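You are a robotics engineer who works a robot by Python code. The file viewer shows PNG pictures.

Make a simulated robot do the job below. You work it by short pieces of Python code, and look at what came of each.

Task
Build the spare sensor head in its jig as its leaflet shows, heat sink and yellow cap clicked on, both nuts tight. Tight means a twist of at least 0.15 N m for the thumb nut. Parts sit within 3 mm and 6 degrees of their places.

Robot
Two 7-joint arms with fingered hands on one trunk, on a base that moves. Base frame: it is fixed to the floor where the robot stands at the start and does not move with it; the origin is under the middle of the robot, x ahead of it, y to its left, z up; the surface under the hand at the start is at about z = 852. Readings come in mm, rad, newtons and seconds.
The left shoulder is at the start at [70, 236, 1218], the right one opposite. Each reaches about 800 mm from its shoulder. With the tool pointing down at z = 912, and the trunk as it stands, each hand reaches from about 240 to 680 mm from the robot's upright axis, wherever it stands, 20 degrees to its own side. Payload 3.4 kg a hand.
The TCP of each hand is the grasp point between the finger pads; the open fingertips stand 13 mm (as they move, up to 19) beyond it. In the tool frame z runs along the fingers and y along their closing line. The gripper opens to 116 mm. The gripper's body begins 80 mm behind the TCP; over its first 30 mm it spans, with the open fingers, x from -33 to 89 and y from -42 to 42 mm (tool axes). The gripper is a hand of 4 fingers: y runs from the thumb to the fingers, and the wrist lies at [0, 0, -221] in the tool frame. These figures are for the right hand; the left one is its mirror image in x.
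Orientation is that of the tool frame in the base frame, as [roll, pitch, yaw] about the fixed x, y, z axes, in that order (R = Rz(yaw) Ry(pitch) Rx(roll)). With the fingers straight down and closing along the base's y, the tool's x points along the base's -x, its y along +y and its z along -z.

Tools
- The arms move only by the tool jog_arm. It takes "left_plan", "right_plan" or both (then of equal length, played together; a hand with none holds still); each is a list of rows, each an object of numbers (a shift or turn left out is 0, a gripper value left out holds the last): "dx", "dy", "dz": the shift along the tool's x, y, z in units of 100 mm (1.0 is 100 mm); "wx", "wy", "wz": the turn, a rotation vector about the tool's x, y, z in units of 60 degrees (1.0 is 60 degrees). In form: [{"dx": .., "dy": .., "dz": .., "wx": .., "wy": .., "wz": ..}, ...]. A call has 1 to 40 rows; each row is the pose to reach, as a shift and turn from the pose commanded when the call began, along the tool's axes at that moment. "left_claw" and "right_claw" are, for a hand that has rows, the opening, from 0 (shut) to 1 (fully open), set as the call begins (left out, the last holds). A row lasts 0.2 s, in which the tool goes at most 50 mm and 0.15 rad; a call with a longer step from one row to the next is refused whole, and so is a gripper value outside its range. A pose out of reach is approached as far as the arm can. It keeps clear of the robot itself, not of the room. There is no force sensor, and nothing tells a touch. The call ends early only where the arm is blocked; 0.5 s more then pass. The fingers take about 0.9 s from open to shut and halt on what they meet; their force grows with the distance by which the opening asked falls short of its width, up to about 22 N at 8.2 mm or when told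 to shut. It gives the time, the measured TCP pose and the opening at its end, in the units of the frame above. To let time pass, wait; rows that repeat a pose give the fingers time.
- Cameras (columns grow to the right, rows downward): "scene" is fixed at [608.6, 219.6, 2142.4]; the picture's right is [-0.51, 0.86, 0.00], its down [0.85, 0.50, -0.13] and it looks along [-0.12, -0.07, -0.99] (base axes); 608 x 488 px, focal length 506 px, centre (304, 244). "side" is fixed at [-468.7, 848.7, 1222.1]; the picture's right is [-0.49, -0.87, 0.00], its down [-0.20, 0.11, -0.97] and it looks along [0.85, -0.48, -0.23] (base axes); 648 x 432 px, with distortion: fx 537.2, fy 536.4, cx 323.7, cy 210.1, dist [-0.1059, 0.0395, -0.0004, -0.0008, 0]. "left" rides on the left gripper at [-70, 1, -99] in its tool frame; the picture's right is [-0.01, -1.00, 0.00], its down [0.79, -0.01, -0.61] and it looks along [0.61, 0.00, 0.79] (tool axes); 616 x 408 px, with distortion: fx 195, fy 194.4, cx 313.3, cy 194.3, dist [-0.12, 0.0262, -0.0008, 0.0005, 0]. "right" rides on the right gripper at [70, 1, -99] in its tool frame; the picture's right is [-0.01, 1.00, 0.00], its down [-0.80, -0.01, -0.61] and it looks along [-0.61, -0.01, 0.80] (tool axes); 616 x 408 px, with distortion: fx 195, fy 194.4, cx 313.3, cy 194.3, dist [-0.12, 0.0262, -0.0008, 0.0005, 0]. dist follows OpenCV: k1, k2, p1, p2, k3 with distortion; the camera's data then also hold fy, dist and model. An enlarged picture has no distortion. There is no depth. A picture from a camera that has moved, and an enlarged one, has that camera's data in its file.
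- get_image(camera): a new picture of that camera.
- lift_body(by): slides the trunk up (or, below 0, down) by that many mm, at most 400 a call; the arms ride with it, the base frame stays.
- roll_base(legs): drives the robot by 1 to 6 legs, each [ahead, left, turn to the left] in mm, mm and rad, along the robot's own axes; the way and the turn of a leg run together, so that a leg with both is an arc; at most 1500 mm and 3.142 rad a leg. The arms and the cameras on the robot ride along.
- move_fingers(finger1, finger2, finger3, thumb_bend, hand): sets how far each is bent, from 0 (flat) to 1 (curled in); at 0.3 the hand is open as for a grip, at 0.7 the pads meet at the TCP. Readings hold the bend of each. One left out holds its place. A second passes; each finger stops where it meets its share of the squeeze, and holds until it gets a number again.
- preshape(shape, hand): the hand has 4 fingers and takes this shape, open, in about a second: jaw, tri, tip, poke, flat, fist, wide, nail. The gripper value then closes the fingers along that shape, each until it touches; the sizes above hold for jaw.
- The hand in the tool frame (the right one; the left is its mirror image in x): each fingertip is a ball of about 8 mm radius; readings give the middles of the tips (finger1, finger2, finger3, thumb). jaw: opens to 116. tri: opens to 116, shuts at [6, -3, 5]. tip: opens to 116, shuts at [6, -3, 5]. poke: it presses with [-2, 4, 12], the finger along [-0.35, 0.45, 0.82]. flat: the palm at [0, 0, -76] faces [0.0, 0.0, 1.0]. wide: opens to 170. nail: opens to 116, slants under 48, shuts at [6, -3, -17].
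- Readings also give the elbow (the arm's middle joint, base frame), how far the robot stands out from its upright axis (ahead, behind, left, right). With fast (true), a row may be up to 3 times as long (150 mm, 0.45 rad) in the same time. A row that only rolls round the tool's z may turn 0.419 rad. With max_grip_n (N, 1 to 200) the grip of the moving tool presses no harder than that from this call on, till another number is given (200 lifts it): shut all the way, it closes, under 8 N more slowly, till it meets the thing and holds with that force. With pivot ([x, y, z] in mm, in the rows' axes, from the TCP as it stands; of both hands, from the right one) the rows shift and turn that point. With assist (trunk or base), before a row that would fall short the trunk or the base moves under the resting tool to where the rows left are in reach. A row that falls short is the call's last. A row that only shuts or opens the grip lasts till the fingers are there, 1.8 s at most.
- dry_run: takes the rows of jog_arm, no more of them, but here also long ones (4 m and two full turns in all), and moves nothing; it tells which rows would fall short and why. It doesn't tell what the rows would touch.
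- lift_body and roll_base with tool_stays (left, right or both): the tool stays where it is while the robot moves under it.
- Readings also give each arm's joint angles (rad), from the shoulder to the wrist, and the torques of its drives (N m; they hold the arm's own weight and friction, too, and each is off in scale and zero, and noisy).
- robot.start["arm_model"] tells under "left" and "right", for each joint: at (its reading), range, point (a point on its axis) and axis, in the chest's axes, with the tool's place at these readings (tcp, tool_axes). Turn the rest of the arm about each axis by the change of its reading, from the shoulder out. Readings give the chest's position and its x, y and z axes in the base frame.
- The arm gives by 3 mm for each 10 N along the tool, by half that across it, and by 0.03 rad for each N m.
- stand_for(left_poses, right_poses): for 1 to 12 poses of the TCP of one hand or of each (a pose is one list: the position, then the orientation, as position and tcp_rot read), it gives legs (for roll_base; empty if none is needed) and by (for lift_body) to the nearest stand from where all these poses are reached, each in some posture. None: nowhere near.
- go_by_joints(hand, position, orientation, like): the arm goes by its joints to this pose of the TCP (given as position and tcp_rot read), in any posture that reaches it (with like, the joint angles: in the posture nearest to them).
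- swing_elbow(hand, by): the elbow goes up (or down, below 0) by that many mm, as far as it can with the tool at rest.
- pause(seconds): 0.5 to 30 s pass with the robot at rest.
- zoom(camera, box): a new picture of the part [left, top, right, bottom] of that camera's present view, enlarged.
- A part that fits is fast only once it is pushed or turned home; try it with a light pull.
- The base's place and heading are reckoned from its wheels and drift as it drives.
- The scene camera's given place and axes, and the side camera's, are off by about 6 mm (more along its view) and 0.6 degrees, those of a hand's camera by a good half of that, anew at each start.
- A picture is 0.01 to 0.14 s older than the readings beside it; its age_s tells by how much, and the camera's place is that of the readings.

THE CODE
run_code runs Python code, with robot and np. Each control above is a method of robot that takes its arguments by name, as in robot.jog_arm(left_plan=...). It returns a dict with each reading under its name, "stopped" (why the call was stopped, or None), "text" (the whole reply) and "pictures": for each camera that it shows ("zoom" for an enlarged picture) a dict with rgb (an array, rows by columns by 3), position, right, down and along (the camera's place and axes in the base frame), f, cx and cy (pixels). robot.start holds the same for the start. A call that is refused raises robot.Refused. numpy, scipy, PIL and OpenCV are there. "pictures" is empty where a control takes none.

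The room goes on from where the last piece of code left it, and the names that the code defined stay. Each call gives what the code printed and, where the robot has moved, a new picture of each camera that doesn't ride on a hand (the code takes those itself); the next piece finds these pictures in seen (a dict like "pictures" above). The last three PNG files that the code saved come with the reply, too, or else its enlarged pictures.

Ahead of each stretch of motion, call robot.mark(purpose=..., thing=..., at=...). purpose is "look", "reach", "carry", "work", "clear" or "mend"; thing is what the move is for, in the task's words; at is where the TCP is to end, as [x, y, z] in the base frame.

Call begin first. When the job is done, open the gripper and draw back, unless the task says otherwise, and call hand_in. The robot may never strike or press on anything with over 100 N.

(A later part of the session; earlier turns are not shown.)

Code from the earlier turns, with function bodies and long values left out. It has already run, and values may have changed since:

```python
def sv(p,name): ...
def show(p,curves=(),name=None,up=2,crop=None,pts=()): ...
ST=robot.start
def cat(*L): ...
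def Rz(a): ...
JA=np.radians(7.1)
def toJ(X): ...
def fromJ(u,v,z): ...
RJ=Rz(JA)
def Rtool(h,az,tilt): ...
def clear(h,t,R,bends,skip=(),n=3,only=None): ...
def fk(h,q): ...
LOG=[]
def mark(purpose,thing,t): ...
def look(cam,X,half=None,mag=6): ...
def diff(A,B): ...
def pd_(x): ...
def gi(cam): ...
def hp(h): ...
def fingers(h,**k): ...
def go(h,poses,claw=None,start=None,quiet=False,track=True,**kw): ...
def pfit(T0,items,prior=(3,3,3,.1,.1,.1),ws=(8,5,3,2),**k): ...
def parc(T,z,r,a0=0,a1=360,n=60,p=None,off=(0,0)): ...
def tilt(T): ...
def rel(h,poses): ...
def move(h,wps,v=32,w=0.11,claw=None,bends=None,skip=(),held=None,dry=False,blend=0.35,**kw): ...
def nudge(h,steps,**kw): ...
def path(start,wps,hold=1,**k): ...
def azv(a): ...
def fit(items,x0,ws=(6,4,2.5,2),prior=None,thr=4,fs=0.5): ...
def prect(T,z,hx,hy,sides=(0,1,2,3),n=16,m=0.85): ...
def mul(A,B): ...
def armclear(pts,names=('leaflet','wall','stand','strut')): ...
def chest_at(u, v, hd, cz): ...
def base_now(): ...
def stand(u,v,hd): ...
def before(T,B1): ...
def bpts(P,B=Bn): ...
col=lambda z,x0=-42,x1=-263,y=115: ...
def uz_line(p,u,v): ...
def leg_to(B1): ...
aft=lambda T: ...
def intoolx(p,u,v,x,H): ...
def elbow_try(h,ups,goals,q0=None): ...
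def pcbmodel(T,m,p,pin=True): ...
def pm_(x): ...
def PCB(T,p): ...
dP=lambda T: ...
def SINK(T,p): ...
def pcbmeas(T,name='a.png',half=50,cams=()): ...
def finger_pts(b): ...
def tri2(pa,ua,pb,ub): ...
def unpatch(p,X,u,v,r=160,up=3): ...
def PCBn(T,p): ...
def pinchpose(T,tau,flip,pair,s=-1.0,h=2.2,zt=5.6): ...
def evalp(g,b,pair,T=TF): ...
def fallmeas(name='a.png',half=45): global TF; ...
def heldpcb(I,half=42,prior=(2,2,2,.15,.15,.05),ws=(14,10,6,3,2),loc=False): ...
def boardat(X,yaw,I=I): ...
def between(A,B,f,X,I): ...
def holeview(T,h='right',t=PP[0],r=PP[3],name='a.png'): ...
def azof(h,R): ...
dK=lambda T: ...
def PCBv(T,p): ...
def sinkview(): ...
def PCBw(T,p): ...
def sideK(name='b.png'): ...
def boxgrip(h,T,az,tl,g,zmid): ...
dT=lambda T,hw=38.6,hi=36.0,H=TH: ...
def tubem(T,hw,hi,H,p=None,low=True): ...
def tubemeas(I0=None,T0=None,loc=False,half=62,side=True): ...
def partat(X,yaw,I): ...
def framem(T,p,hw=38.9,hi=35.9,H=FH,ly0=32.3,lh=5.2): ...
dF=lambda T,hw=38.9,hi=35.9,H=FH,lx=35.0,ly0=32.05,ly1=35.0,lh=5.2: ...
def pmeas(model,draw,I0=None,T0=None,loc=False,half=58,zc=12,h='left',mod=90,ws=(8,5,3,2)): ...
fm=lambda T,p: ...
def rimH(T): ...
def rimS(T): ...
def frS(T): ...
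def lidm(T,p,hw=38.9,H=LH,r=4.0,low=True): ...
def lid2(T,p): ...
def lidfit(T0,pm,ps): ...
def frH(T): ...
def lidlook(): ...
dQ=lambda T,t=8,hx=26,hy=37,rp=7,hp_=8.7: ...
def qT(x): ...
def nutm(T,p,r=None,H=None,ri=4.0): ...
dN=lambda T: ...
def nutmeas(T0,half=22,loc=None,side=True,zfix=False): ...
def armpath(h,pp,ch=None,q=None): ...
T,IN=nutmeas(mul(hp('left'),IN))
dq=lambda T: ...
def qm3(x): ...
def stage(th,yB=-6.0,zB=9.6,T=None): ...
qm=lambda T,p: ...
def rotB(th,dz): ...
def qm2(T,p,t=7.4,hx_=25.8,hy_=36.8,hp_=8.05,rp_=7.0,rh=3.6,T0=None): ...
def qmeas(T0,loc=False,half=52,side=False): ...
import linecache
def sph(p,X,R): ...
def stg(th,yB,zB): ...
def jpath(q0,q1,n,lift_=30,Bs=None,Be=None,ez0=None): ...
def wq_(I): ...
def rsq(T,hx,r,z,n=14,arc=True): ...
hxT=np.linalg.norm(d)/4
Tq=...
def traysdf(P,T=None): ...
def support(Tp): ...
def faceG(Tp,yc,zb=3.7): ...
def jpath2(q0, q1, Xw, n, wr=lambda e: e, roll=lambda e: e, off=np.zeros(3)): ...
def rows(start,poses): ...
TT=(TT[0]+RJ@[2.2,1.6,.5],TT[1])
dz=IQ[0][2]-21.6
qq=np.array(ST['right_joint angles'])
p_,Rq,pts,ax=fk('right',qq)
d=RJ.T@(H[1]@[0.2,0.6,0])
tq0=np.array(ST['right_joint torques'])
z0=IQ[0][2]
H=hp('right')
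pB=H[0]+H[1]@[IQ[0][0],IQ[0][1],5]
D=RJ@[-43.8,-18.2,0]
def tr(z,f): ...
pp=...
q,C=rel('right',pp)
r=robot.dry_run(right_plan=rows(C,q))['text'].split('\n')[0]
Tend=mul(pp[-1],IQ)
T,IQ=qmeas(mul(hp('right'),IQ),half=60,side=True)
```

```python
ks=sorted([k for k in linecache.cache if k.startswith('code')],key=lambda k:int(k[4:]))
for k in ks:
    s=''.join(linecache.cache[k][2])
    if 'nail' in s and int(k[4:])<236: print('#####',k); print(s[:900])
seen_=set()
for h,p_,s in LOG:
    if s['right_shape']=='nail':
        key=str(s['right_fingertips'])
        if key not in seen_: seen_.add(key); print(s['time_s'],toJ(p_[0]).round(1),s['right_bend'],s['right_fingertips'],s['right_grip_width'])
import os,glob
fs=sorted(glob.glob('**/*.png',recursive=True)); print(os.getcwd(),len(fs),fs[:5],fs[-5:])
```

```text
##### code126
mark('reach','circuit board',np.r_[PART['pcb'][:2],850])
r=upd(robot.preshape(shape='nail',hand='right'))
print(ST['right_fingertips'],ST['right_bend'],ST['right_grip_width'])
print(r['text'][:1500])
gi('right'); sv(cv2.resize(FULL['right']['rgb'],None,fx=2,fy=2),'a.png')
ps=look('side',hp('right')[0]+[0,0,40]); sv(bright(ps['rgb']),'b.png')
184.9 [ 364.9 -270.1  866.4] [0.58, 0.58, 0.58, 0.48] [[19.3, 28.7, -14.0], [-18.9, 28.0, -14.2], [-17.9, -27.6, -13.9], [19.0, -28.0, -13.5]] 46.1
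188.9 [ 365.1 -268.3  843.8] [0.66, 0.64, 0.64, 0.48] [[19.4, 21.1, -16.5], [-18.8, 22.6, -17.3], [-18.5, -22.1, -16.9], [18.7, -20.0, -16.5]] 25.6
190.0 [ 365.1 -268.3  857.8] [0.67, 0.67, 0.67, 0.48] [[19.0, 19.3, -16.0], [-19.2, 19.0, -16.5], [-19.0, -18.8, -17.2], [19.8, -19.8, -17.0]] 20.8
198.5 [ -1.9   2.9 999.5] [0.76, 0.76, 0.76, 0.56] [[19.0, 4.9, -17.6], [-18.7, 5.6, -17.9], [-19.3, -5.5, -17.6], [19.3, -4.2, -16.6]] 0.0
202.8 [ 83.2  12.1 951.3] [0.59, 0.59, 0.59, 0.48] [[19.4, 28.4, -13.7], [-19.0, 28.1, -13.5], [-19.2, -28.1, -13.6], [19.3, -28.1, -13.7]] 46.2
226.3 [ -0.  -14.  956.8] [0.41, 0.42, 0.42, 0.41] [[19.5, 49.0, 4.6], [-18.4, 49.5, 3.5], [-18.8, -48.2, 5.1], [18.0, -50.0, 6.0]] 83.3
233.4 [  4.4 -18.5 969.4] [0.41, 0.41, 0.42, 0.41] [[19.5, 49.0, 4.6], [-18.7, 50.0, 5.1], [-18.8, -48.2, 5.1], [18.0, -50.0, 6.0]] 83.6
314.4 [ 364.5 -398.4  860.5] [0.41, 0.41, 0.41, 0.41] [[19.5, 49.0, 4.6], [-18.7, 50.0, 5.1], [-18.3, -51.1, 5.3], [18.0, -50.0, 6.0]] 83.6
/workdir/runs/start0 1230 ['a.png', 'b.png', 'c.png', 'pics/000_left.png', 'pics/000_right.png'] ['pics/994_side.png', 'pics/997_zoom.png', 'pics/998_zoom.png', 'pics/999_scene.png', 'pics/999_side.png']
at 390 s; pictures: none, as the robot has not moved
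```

```python
from PIL import Image
fs=sorted(glob.glob('pics/*.png'),key=lambda f:(int(os.path.basename(f).split('_')[0]),f))
im=Image.open(fs[-3]); print(fs[-3],im.info)
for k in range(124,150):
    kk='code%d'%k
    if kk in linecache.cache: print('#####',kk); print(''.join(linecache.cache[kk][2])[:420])
```

```text
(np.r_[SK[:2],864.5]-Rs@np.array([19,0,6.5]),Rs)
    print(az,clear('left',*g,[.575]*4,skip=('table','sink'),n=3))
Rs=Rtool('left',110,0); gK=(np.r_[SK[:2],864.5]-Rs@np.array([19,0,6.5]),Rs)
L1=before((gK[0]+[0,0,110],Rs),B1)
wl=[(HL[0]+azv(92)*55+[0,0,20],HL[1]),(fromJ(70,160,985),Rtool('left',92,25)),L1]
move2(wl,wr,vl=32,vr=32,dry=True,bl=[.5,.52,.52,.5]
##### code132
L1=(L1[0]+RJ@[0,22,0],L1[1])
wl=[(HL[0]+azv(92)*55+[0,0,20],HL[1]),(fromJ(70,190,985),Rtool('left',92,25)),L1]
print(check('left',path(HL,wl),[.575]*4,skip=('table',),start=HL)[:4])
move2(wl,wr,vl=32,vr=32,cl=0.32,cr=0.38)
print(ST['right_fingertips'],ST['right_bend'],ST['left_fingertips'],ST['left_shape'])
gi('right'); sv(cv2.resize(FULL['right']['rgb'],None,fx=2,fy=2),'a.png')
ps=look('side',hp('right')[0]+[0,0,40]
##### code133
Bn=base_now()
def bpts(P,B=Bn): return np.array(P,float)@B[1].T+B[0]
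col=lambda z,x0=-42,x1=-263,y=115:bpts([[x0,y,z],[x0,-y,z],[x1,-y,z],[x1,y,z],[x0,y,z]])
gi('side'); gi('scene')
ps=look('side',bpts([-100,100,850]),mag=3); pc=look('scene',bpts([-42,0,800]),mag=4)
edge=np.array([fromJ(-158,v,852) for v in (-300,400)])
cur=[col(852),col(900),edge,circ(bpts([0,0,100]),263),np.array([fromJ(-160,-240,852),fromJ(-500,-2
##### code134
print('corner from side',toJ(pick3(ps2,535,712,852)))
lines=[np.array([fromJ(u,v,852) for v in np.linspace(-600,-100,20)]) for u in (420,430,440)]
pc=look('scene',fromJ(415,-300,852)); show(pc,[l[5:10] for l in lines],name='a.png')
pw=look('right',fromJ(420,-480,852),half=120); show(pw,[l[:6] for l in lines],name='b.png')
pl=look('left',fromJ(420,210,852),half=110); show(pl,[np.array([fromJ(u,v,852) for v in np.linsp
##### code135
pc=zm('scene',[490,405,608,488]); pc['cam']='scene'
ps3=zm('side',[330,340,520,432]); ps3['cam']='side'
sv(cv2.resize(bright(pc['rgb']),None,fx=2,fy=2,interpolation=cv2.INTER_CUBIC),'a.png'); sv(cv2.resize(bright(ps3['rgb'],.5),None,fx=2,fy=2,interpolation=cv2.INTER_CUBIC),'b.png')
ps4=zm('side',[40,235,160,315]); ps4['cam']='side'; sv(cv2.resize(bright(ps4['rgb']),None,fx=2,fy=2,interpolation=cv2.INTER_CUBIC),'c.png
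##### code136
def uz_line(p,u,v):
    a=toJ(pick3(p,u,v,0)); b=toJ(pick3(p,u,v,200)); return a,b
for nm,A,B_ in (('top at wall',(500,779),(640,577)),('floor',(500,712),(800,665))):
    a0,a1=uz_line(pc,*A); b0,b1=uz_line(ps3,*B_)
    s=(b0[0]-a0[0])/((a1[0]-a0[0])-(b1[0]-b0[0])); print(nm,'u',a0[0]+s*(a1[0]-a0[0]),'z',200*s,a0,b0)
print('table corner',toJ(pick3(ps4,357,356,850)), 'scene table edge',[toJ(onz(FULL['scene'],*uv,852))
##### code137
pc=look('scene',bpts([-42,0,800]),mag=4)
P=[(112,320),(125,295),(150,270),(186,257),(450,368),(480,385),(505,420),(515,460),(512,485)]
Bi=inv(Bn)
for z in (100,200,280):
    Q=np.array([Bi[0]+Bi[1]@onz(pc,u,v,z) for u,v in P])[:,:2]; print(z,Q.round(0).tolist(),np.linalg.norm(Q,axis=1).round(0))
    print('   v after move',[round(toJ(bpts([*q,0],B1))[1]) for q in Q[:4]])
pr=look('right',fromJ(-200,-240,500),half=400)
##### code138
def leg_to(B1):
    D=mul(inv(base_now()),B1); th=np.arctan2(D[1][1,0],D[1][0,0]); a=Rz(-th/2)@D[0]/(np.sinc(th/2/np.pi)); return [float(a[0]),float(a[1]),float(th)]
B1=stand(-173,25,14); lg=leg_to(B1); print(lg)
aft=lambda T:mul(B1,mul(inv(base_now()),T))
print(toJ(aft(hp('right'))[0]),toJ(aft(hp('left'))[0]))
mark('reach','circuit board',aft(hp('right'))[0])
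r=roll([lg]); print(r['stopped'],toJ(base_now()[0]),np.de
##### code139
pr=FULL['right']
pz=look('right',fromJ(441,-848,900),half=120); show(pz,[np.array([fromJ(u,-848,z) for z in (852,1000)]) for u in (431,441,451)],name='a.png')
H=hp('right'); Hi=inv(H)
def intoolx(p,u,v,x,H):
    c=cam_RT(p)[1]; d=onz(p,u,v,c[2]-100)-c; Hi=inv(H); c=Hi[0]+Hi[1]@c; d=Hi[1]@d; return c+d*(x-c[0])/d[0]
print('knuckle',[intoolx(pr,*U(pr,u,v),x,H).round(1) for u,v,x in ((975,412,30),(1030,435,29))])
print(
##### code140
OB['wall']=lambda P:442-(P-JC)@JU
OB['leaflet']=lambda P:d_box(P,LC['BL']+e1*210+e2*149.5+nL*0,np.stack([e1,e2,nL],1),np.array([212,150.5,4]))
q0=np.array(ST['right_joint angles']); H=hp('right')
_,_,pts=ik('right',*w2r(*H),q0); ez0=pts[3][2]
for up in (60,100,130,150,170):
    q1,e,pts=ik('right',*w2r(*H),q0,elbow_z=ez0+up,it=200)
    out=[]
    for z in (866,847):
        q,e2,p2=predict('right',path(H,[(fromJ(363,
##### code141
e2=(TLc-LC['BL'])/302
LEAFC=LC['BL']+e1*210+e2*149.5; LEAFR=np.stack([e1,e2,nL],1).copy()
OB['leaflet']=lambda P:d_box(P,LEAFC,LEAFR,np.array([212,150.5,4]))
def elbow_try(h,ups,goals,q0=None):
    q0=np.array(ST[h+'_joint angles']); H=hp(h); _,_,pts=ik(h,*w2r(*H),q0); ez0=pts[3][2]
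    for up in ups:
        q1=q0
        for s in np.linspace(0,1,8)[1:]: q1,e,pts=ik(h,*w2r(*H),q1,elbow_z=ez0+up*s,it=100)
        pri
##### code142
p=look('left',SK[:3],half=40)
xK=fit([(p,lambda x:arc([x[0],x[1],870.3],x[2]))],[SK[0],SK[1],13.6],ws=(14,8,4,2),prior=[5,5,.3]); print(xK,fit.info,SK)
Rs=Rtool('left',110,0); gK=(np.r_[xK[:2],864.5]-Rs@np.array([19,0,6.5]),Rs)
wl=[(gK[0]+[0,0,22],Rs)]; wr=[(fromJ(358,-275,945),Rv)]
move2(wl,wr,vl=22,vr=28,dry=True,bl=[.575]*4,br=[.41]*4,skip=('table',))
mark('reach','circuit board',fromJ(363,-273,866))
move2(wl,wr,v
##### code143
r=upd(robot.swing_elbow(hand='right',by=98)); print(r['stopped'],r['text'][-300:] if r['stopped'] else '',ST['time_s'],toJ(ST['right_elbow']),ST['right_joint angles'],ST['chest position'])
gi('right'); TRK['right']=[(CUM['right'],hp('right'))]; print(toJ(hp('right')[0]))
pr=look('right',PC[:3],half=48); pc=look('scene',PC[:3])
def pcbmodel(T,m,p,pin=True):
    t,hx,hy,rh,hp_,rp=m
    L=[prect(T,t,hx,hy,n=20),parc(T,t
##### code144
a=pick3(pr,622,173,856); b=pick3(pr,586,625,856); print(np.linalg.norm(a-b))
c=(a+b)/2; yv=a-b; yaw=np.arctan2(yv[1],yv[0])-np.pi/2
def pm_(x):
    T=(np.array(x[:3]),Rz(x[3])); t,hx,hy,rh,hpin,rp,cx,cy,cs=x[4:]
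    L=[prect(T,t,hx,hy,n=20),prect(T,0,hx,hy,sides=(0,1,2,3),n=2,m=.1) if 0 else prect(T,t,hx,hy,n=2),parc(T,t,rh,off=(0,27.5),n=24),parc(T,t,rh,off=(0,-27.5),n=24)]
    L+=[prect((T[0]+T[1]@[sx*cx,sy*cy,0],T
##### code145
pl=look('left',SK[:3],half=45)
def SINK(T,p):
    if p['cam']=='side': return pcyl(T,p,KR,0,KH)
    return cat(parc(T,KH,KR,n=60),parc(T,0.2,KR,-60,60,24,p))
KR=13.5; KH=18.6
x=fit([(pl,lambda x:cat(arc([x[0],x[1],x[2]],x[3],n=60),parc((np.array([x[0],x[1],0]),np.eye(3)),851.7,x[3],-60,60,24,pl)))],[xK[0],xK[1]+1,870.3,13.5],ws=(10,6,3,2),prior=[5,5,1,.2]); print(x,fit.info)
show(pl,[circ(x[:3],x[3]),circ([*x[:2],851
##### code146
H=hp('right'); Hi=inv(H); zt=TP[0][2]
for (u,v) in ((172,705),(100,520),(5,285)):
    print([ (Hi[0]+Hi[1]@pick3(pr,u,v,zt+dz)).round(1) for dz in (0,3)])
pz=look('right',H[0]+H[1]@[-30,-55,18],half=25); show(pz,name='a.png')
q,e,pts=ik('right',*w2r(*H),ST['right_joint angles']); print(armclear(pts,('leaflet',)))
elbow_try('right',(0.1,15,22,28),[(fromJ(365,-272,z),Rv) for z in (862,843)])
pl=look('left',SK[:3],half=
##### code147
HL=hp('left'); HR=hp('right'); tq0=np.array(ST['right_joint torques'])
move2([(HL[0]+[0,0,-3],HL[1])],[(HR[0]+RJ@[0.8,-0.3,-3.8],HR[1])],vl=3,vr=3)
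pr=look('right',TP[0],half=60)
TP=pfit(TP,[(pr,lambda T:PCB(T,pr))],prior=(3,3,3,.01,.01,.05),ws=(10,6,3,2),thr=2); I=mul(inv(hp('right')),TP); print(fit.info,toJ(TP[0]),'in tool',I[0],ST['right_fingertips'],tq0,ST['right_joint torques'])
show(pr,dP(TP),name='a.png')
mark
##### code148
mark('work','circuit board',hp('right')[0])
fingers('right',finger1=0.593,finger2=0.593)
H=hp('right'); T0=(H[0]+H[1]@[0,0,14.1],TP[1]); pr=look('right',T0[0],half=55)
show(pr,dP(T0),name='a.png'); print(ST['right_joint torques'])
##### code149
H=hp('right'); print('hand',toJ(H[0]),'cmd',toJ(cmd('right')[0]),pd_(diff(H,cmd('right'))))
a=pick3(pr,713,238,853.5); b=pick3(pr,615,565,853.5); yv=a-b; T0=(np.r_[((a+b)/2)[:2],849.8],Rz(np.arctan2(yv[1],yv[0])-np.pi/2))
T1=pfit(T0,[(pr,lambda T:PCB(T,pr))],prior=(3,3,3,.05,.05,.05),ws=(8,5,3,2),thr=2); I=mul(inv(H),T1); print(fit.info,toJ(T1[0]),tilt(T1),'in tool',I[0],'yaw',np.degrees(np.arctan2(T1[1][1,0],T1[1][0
at 390 s; pictures: none, as the robot has not moved
```

```python
import json
info=[]
for f in fs:
    if 'zoom' in f:
        try:
            i=Image.open(f).info; info.append((f,i))
        except Exception as e: pass
print(len(info),info[-2])
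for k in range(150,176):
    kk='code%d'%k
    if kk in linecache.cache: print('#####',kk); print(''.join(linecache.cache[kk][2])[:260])
```

```text
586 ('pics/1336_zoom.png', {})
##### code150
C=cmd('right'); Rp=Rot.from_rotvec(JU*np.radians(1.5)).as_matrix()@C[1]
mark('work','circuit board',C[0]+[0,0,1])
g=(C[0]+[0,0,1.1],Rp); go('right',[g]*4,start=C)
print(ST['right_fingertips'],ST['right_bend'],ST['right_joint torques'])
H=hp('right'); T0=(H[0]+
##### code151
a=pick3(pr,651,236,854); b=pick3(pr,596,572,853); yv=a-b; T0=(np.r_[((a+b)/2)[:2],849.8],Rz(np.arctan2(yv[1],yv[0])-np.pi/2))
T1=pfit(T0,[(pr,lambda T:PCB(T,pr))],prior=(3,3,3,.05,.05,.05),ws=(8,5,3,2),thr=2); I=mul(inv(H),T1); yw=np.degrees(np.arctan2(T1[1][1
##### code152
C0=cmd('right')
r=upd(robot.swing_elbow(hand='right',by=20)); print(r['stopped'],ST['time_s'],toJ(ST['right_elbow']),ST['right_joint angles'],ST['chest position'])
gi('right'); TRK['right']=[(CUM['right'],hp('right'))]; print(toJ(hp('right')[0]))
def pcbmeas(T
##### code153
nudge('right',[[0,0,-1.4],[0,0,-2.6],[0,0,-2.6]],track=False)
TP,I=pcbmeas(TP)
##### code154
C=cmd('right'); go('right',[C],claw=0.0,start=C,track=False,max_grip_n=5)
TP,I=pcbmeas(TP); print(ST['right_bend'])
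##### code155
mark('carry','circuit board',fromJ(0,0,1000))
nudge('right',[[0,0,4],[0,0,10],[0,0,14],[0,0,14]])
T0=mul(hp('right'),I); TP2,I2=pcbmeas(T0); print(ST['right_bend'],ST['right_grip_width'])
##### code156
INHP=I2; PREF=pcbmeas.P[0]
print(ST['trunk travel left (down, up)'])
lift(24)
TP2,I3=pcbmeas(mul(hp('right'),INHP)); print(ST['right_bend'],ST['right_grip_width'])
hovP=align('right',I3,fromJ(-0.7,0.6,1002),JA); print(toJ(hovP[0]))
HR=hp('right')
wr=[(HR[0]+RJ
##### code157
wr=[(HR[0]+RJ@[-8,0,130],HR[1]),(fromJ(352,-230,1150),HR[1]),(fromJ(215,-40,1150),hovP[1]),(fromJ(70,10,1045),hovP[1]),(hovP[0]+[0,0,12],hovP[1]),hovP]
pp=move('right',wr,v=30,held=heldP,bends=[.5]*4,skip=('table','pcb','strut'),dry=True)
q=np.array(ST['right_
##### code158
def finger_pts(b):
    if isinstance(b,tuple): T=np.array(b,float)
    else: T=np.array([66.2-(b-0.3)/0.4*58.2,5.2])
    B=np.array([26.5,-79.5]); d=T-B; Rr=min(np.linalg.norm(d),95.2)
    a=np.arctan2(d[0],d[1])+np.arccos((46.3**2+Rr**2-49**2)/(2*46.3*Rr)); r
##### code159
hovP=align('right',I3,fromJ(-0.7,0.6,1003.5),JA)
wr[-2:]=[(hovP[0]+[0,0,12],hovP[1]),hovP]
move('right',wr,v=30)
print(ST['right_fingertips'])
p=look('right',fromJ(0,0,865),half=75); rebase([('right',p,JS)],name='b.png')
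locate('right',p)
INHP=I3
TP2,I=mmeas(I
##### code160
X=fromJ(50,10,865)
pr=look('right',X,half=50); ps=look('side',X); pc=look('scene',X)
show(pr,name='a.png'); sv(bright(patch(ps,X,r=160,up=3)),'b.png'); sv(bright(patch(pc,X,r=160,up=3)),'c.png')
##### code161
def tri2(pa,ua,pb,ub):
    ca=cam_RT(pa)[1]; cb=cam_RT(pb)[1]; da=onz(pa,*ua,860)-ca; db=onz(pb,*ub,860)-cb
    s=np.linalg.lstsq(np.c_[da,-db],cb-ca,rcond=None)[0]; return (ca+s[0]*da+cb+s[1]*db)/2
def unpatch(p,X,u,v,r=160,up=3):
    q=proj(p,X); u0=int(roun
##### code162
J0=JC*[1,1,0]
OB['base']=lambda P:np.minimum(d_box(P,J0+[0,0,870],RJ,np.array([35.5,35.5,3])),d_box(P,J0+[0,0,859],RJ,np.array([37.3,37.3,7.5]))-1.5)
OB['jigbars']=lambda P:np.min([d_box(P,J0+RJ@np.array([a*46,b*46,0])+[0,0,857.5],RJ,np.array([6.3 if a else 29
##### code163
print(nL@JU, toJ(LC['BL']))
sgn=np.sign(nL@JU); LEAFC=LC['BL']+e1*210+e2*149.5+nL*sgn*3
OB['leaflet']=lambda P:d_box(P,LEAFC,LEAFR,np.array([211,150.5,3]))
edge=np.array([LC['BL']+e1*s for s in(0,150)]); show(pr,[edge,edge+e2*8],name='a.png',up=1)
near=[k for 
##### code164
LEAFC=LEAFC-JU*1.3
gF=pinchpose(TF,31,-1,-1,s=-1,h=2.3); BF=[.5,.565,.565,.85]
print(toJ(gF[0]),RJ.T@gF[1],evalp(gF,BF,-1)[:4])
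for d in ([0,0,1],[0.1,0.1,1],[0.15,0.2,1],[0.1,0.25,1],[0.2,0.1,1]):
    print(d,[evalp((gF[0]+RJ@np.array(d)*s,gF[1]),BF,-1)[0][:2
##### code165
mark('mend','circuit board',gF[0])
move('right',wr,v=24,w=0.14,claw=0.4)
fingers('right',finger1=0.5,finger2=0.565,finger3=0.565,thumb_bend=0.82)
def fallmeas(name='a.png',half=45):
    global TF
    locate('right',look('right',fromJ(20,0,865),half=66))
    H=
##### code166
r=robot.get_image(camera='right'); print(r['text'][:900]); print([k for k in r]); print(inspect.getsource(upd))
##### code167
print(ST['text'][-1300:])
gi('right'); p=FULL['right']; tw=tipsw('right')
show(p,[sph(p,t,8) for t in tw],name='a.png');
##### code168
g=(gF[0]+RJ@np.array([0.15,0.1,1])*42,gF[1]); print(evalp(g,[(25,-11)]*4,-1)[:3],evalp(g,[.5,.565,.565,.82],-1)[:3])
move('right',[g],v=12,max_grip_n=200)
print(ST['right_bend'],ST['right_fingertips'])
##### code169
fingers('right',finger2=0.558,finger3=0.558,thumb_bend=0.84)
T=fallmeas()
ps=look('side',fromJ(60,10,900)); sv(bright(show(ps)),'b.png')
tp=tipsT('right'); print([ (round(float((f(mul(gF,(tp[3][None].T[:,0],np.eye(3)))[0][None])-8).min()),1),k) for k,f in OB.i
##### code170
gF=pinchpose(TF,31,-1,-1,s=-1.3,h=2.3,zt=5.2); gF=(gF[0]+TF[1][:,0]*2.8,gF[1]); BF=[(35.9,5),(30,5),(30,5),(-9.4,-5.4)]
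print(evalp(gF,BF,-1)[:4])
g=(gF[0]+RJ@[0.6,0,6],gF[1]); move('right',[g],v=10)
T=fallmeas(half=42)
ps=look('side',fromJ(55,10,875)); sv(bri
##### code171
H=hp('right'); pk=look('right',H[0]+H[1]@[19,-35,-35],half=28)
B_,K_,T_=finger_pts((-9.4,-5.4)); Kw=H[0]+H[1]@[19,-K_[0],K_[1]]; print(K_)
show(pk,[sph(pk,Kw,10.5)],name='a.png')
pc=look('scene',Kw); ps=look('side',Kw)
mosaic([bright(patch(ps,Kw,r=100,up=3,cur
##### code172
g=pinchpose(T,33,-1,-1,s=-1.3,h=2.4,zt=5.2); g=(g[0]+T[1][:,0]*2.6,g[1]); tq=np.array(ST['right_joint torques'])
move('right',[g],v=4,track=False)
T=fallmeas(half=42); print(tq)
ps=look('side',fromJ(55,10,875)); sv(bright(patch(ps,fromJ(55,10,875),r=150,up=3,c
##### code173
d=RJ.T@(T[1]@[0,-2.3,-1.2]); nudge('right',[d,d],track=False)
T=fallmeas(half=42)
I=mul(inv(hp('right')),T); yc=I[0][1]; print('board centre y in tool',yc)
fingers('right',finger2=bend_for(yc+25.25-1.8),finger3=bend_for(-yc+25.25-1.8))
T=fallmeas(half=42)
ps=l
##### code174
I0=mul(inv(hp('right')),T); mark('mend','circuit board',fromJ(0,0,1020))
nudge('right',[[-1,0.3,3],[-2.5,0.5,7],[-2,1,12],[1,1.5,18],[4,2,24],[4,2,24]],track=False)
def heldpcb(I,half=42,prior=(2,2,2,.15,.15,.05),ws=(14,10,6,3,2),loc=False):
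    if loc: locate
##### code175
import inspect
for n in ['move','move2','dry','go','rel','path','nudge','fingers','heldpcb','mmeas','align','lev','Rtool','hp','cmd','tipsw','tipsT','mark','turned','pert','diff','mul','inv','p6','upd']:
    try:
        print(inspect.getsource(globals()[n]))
at 390 s; pictures: none, as the robot has not moved
```

```python
print('IN',IN[0])
IN_old=IN
out=nutmeas(mul(hp('left'),IN)); print(out[1][0]-IN_old[0], pd_(diff(out[1],IN_old)))
os.replace('a.png','c.png')
f=gi('scene'); p=look('scene',fromJ(95,-453,870),half=36)
Tq2=pfit(Tq,[(p,lambda T:cat(prect(T,7.4,25.8,36.8,n=24),parc(T,7.4,3.6,off=(0,27.5),n=20),parc(T,7.4,3.6,off=(0,-27.5),n=20),parc(T,15.45,7,n=40)))],prior=(3,3,.3,.05,.05,.1),ws=(10,6,3,2),thr=1.5)
print(fit.info,toJ(Tq2[0]),toJ(Tq[0]),tilt(Tq2),np.degrees(np.arctan2(Tq2[1][1,1],Tq2[1][0,1])-JA))
TTs=(TT[0]-RJ@[2.2,1.6,.5],TT[1])
im=show(p,dq(Tq2)+[rsq(TTs,hxT,9,27.4)]).astype(float); sv(np.clip((im/255)**0.6*300,0,255).astype(np.uint8),'a.png')
```

```text
IN [18.73 -0.01 15.84]
[(105, 114, 0.25)] [-28.79 221.22 954.75] tilt [-0.14  0.02] in tool [18.66 -0.02 15.93] torq [5.73, 1.28, 2.71, 3.3, -0.03, 0.0, -0.04] 
 tips [[18.7, 15.5, 6.1], [18.9, -16.0, 5.6]]
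[-0.06 -0.01  0.09] [-0.06 -0.01  0.09] mm [ 0.01 -0.24  0.  ] deg
[(141, 176, 0.41)] [  86.2  -449.79  853.07] [  86.37 -449.62  853.03] [0.6  0.08] 72.44991758202706
at 390 s; pictures: c.png, b.png, a.png
```

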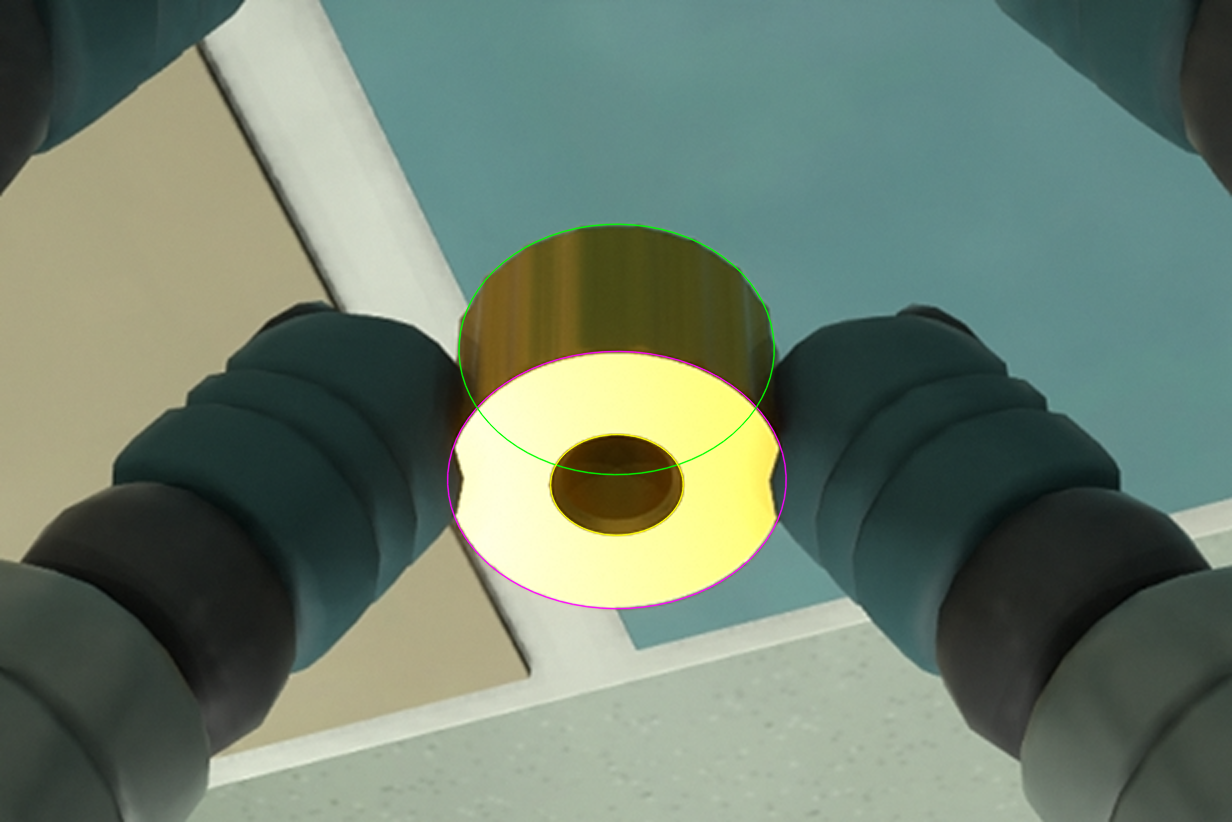

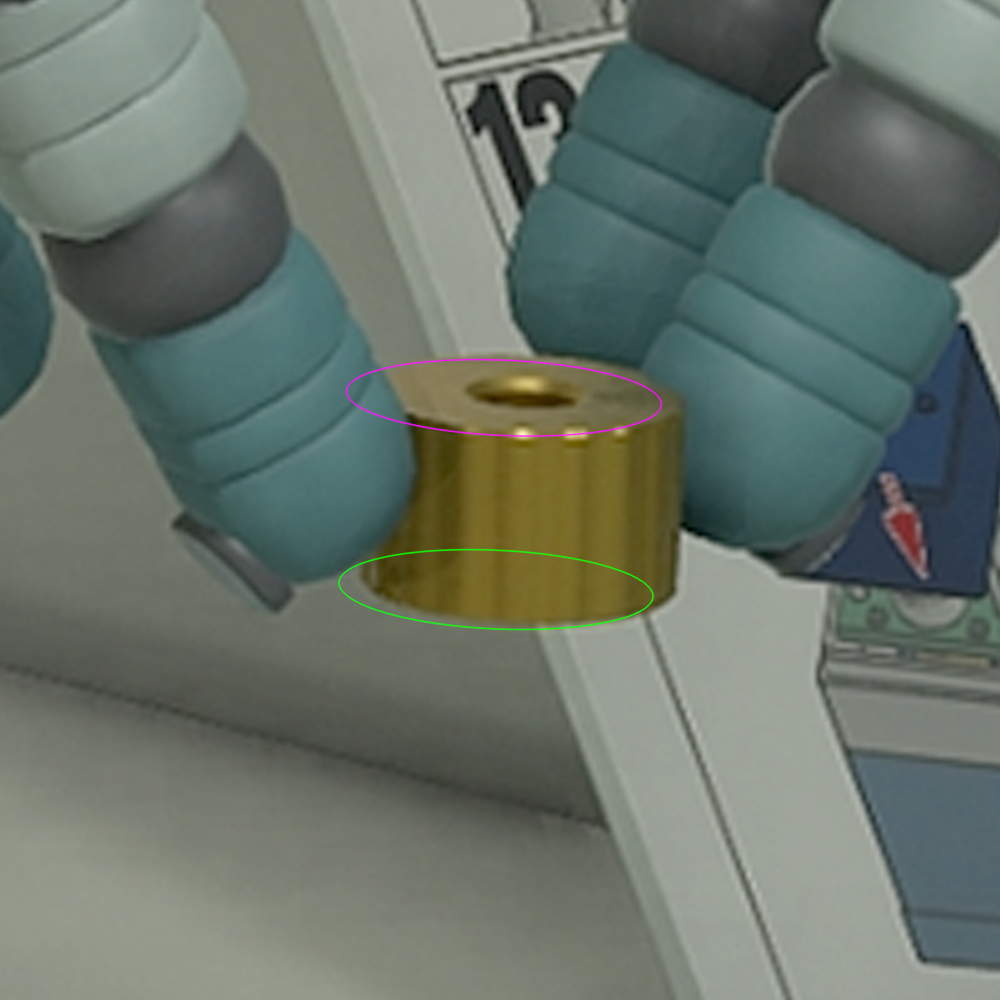

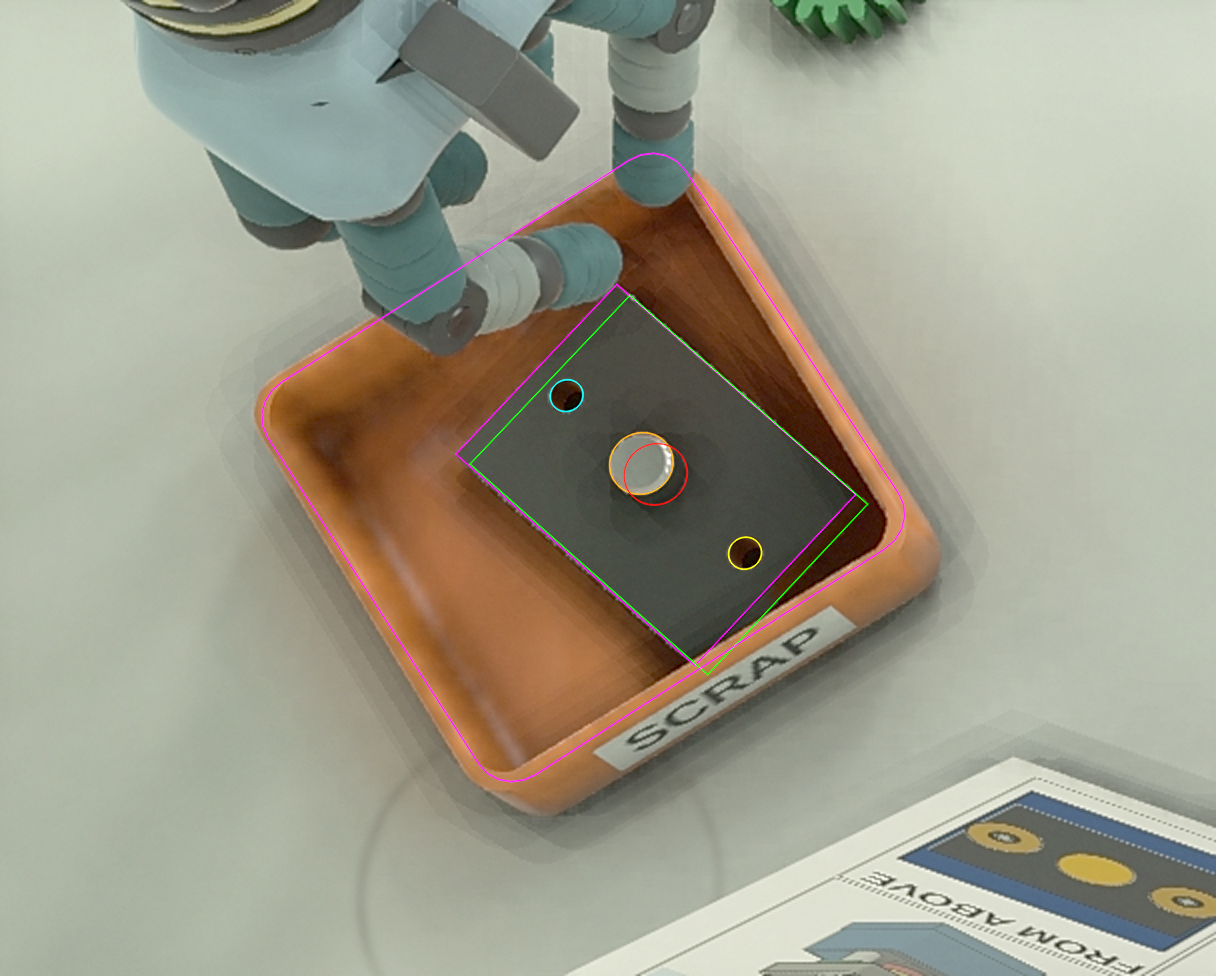

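```python
Tq=(np.r_[(Tq2[0]+RJ@[2.0,1.5,0])[:2],853.6],Rz(JA+np.radians(72.4-90)))
def bpose(X,az,tilt_,off=0):
    R=Rtool('right',az,tilt_); return (X+azv(az)*off-R@[-19,0,5.2],R)
Gc=bpose(Tq[0]+[0,0,16.8],162.4,-11,3.0); Gc2=bpose(np.r_[TT[0][:2],Tq[0][2]+16.8],193+3,-11,4.5)
Bc=[.672,.635,.635,.672]
for g in (Gc,Gc2): print(toJ(g[0]),clear('right',*g,Bc,skip=('table',),n=3))
Gl=bpose(np.r_[TT[0][:2],853.6+7.5],193,3.5); Bl=[.69,.447,.447,.69]; print(clear('right',*Gl,Bl,skip=('table',),n=3))
for nm,sg in (('C3',1),('C1',-1)):
    for dd in (56,58,60):
        Tp=(np.r_[TT[0][:2],877.9]+azv(103)*sg*dd,Rz(JA+np.radians(13))); print(nm,dd,round(support((Tp[0]-RJ@[2.2,1.6,.5],Tp[1])),1),end=' ')
    g=bpose(Tp[0]+[0,0,7.5],193,3.5); print(clear('right',*g,Bl,skip=('table',),n=3)); g=(Tp[0]+[0,0,8],Rtool('right',193,0)); print('   ',clear('right',*g,[.42]*4,skip=('table',),n=3))
H=hp('right'); pre=(Gc[0]+[0,0,22],Gc[1])
wps=[(H[0]+RJ@[14,8,6],Rtool('right',105,-2)),pre]
pp=move('right',wps,v=14,w=0.14,bends=Bc,skip=('table',),dry=True)
pl=path(H,wps+[Gc,Gc2,Gl,(Gl[0]+[0,0,32],Gl[1]),(Gl[0]+[0,0,32]+azv(103)*58,Gl[1])],v=25,w=0.25); q_,C_=rel('right',pl); print(len(pl),robot.dry_run(right_plan=rows(C_,q_))['text'].split('\n')[0][:300])
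```

```text
[ 104.06 -453.32  871.88] [(4.3, 'tray', [19.0, -29.0, -19.0]), (57.4, 'leaflet', [-19.0, -43.0, -36.0]), (70.3, 'stand', [-19.0, -36.0, -25.0])]
[ 109.74 -451.12  871.88] [(-1.8, 'tray', [19.0, -25.0, -14.0]), (47.9, 'leaflet', [19.0, -40.0, -35.0]), (63.2, 'stand', [19.0, -40.0, -35.0])]
[(-0.1, 'tray', [19.0, -23.0, -13.0]), (52.7, 'leaflet', [19.0, -38.0, -35.0]), (60.9, 'stand', [-19.0, -46.0, -1.0])]
C3 56 7.5 C3 58 9.5 C3 60 9.7 [(5.0, 'tray', [19.0, 9.0, 5.0]), (19.7, 'leaflet', [89.0, -12.0, -92.0]), (36.0, 'stand', [19.0, -9.0, 5.0])]
    [(20.9, 'tray', [19.0, 49.0, 5.0]), (24.4, 'leaflet', [19.0, -49.0, 5.0]), (26.5, 'stand', [19.0, -49.0, 5.0])]
C1 56 7.5 C1 58 9.5 C1 60 9.7 [(5.0, 'tray', [19.0, -9.0, 5.0]), (109.0, 'o14', [-19.0, -45.0, 5.0]), (111.2, 'leaflet', [19.0, -38.0, -35.0])]
    [(20.9, 'tray', [-19.0, -49.0, 5.0]), (89.1, 'o14', [-19.0, -49.0, 5.0]), (102.0, 'leaflet', [19.0, -55.0, -43.0])]
clear [(5.6, 'tray', 0, [-19.0, 17.0, 5.0]), (43.3, 'o14', 0, [-19.0, 17.0, 5.0]), (63.9, 'leaflet', 13, [-19.0, -43.0, -36.0]), (82.7, 'stand', 13, [-19.0, -28.0, -11.0])]
15 every row is in reach [ 0.11  1.51 -1.31  1.47 -1.32  0.56 -1.28] 0.0 elbow [  28. -451. 1392.]
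18 every row is in reach
at 390 s; pictures: scene, side
```

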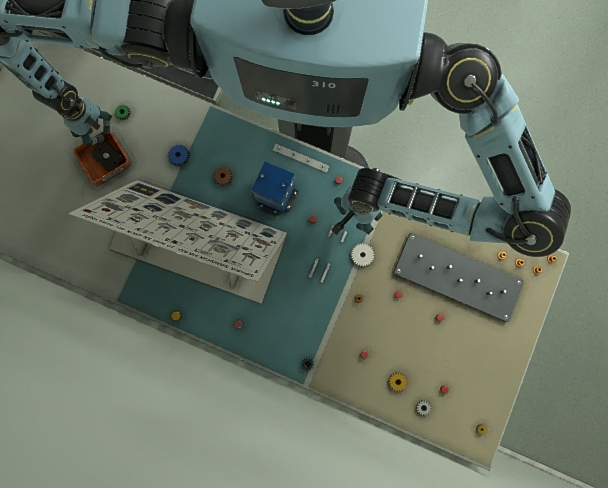

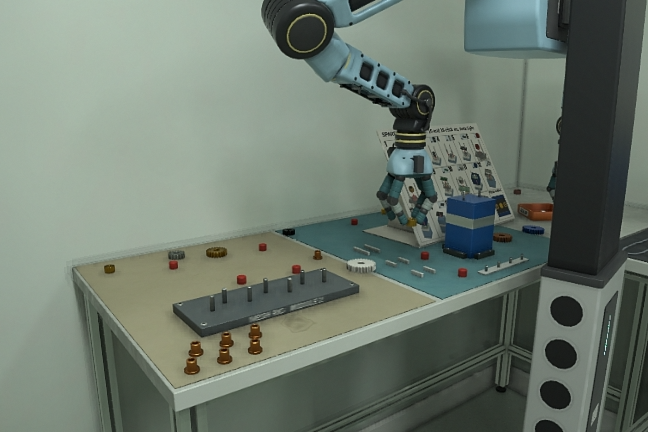

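```python
XC=np.r_[TT[0][:2],0]+azv(193)*4
mark('mend','black top plate',Gc[0])
fingers('right',finger1=0.672,thumb_bend=0.672,finger2=0.635,finger3=0.635)
move('right',wps,v=14,w=0.14)
T,IQ=qmeas(Tq,half=62)
pm=qmeas.P; im=show(pm,[rsq(TT,hxT,9,27.4),rsq(TT,hxT-3.5,6,27.4)]).astype(float); sv(np.clip((im/255)**0.7*270,0,255).astype(np.uint8),'b.png')
```

```text
t 390.9 bend [0.67, 0.63, 0.63, 0.66] tips [[18.9, 12.4, 5.4], [-19.2, 18.8, 4.0], [-19.1, -17.9, 4.5], [18.9, -11.5, 4.4]] w 9.6
right 15 rows t=394.8 at [ 102.91 -452.03  892.46] err [-0.74  1.63 -1.71] mm [-0.05 -0.13 -0.22] deg grip 9.6 elbow [  27. -447. 1394.] chest 1435.8 q [ 0.13  1.52 -1.34  1.47 -1.3   0.55 -1.3 ]
[(125, 200, 0.37)] [  89.39 -446.85  853.05] tilt [-0.2  -0.79] yaw -17.87 in tool [-6.62 -0.75 41.46] torq [1.78, 11.78, 1.7, -0.07, -0.06, 0.14, -0.13] 
 tips in plate [[32.0, -12.7, 30.7], [-5.2, -19.0, 39.4], [-5.2, 17.6, 38.4], [32.1, 11.2, 31.4]]
at 395 s; pictures: scene, side, a.png, b.png
```

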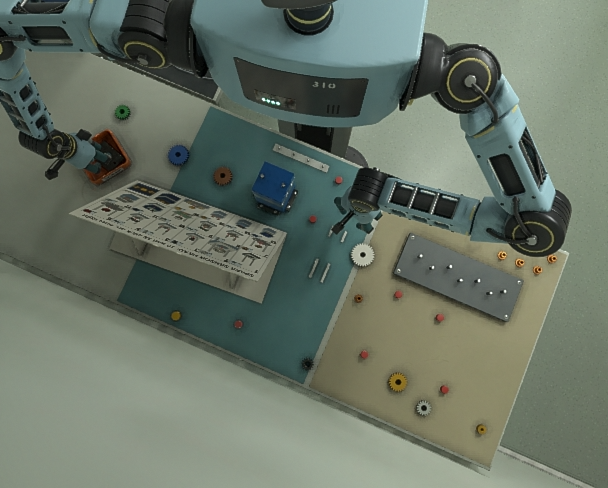

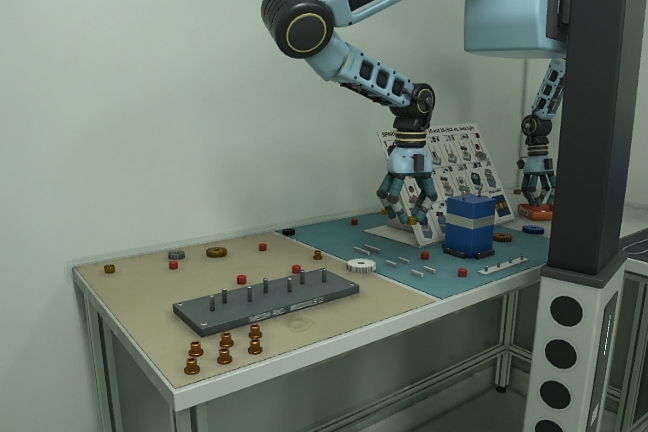

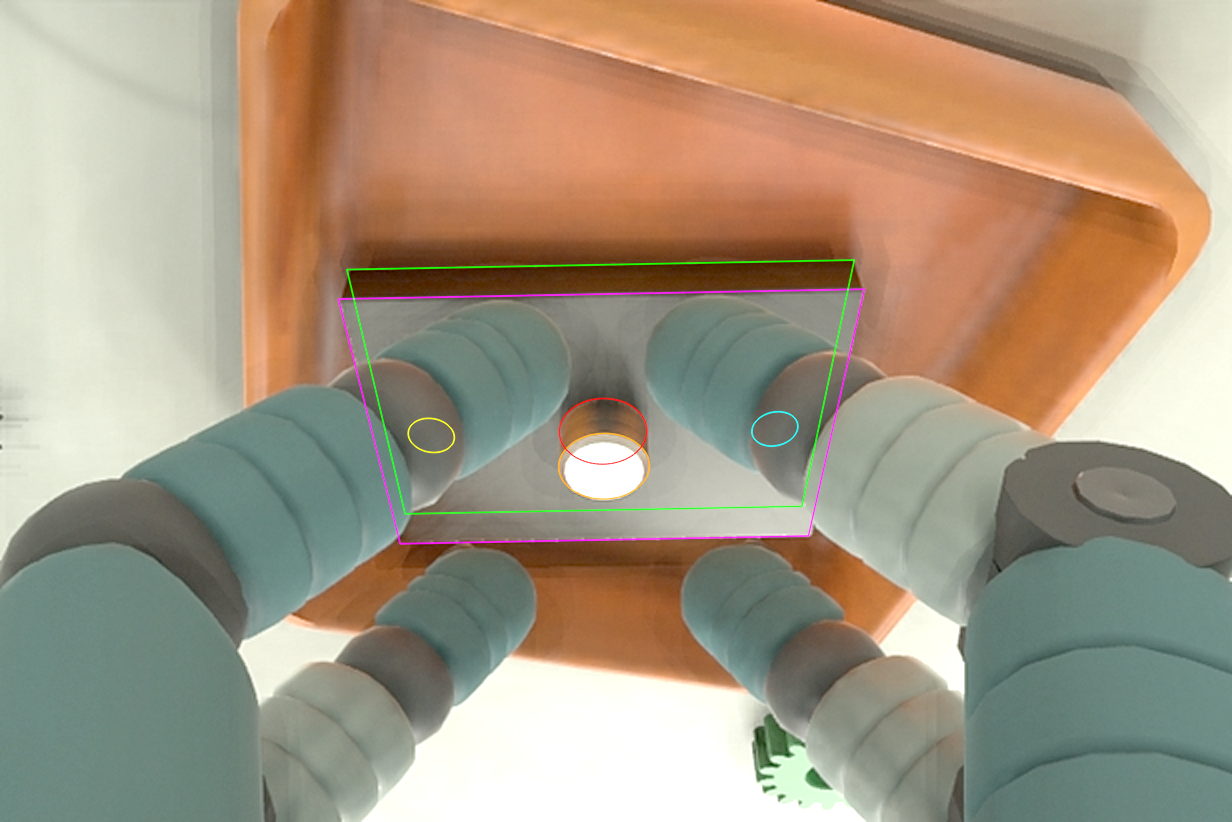

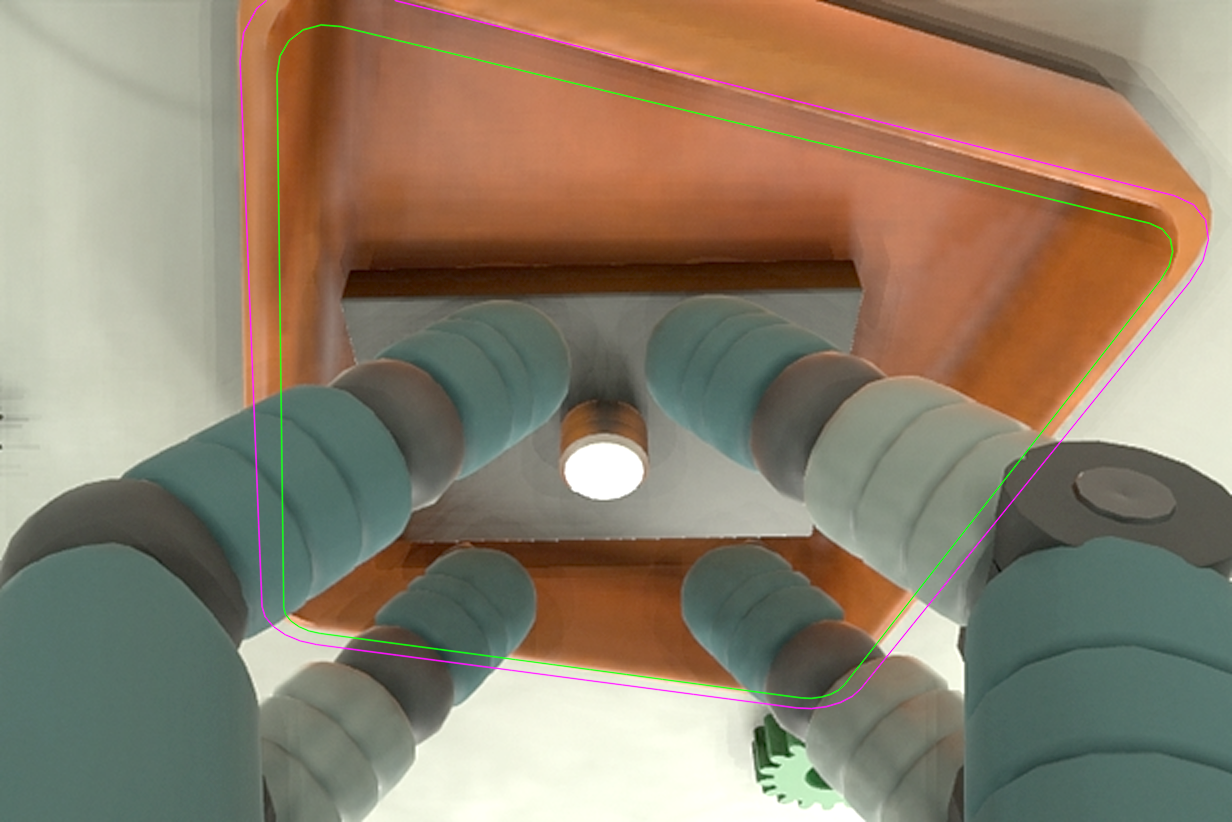

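```python
TL=pfit((T[0],Rz(JA+np.radians(-17.87))),[(pm,lambda T_:qm2(T_,pm,T0=T))],prior=(3,3,3,.001,.001,.1),ws=(4,3,2),thr=1.5); print(fit.info,toJ(TL[0]))
g=bpose(TL[0]+[0,0,17.0],162.2,-11,2.9); H=hp('right'); d=RJ.T@(g[0]-H[0]); print(d)
tq0=np.array(ST['right_joint torques'])
nudge('right',[[d[0]*.6,d[1]*.6,-4],[d[0],d[1],-11],[d[0],d[1],-17],[d[0],d[1],d[2]+1.5],d,d])
T,IQ=qmeas(TL,half=50); print(np.array(ST['right_joint torques'])-tq0)
```

```text
[(124, 200, 0.4)] [  89.33 -447.    853.  ]
[  2.36  -0.08 -20.98]
right 6 rows t=396.2 at [ 105.61 -453.24  871.83] err [ 0.01 -0.03 -0.75] mm [-0.07 -0.14 -0.18] deg grip 9.6 elbow [  28. -441. 1370.] chest 1435.8 q [ 0.13  1.44 -1.33  1.37 -1.29  0.55 -1.33]
[(133, 200, 0.48)] [  89.07 -447.43  853.69] tilt [-0.19 -0.03] yaw -17.43 in tool [-13.73  -0.46  21.16] torq [2.68, 11.83, 1.91, -0.24, -0.17, 0.19, -0.01] 
 tips in plate [[35.0, -13.1, 9.1], [-2.2, -19.2, 17.9], [-1.9, 17.5, 17.4], [35.3, 10.8, 10.1]]
[ 0.9   0.05  0.21 -0.17 -0.11  0.05  0.12]
at 396 s; pictures: scene, side, a.png
```

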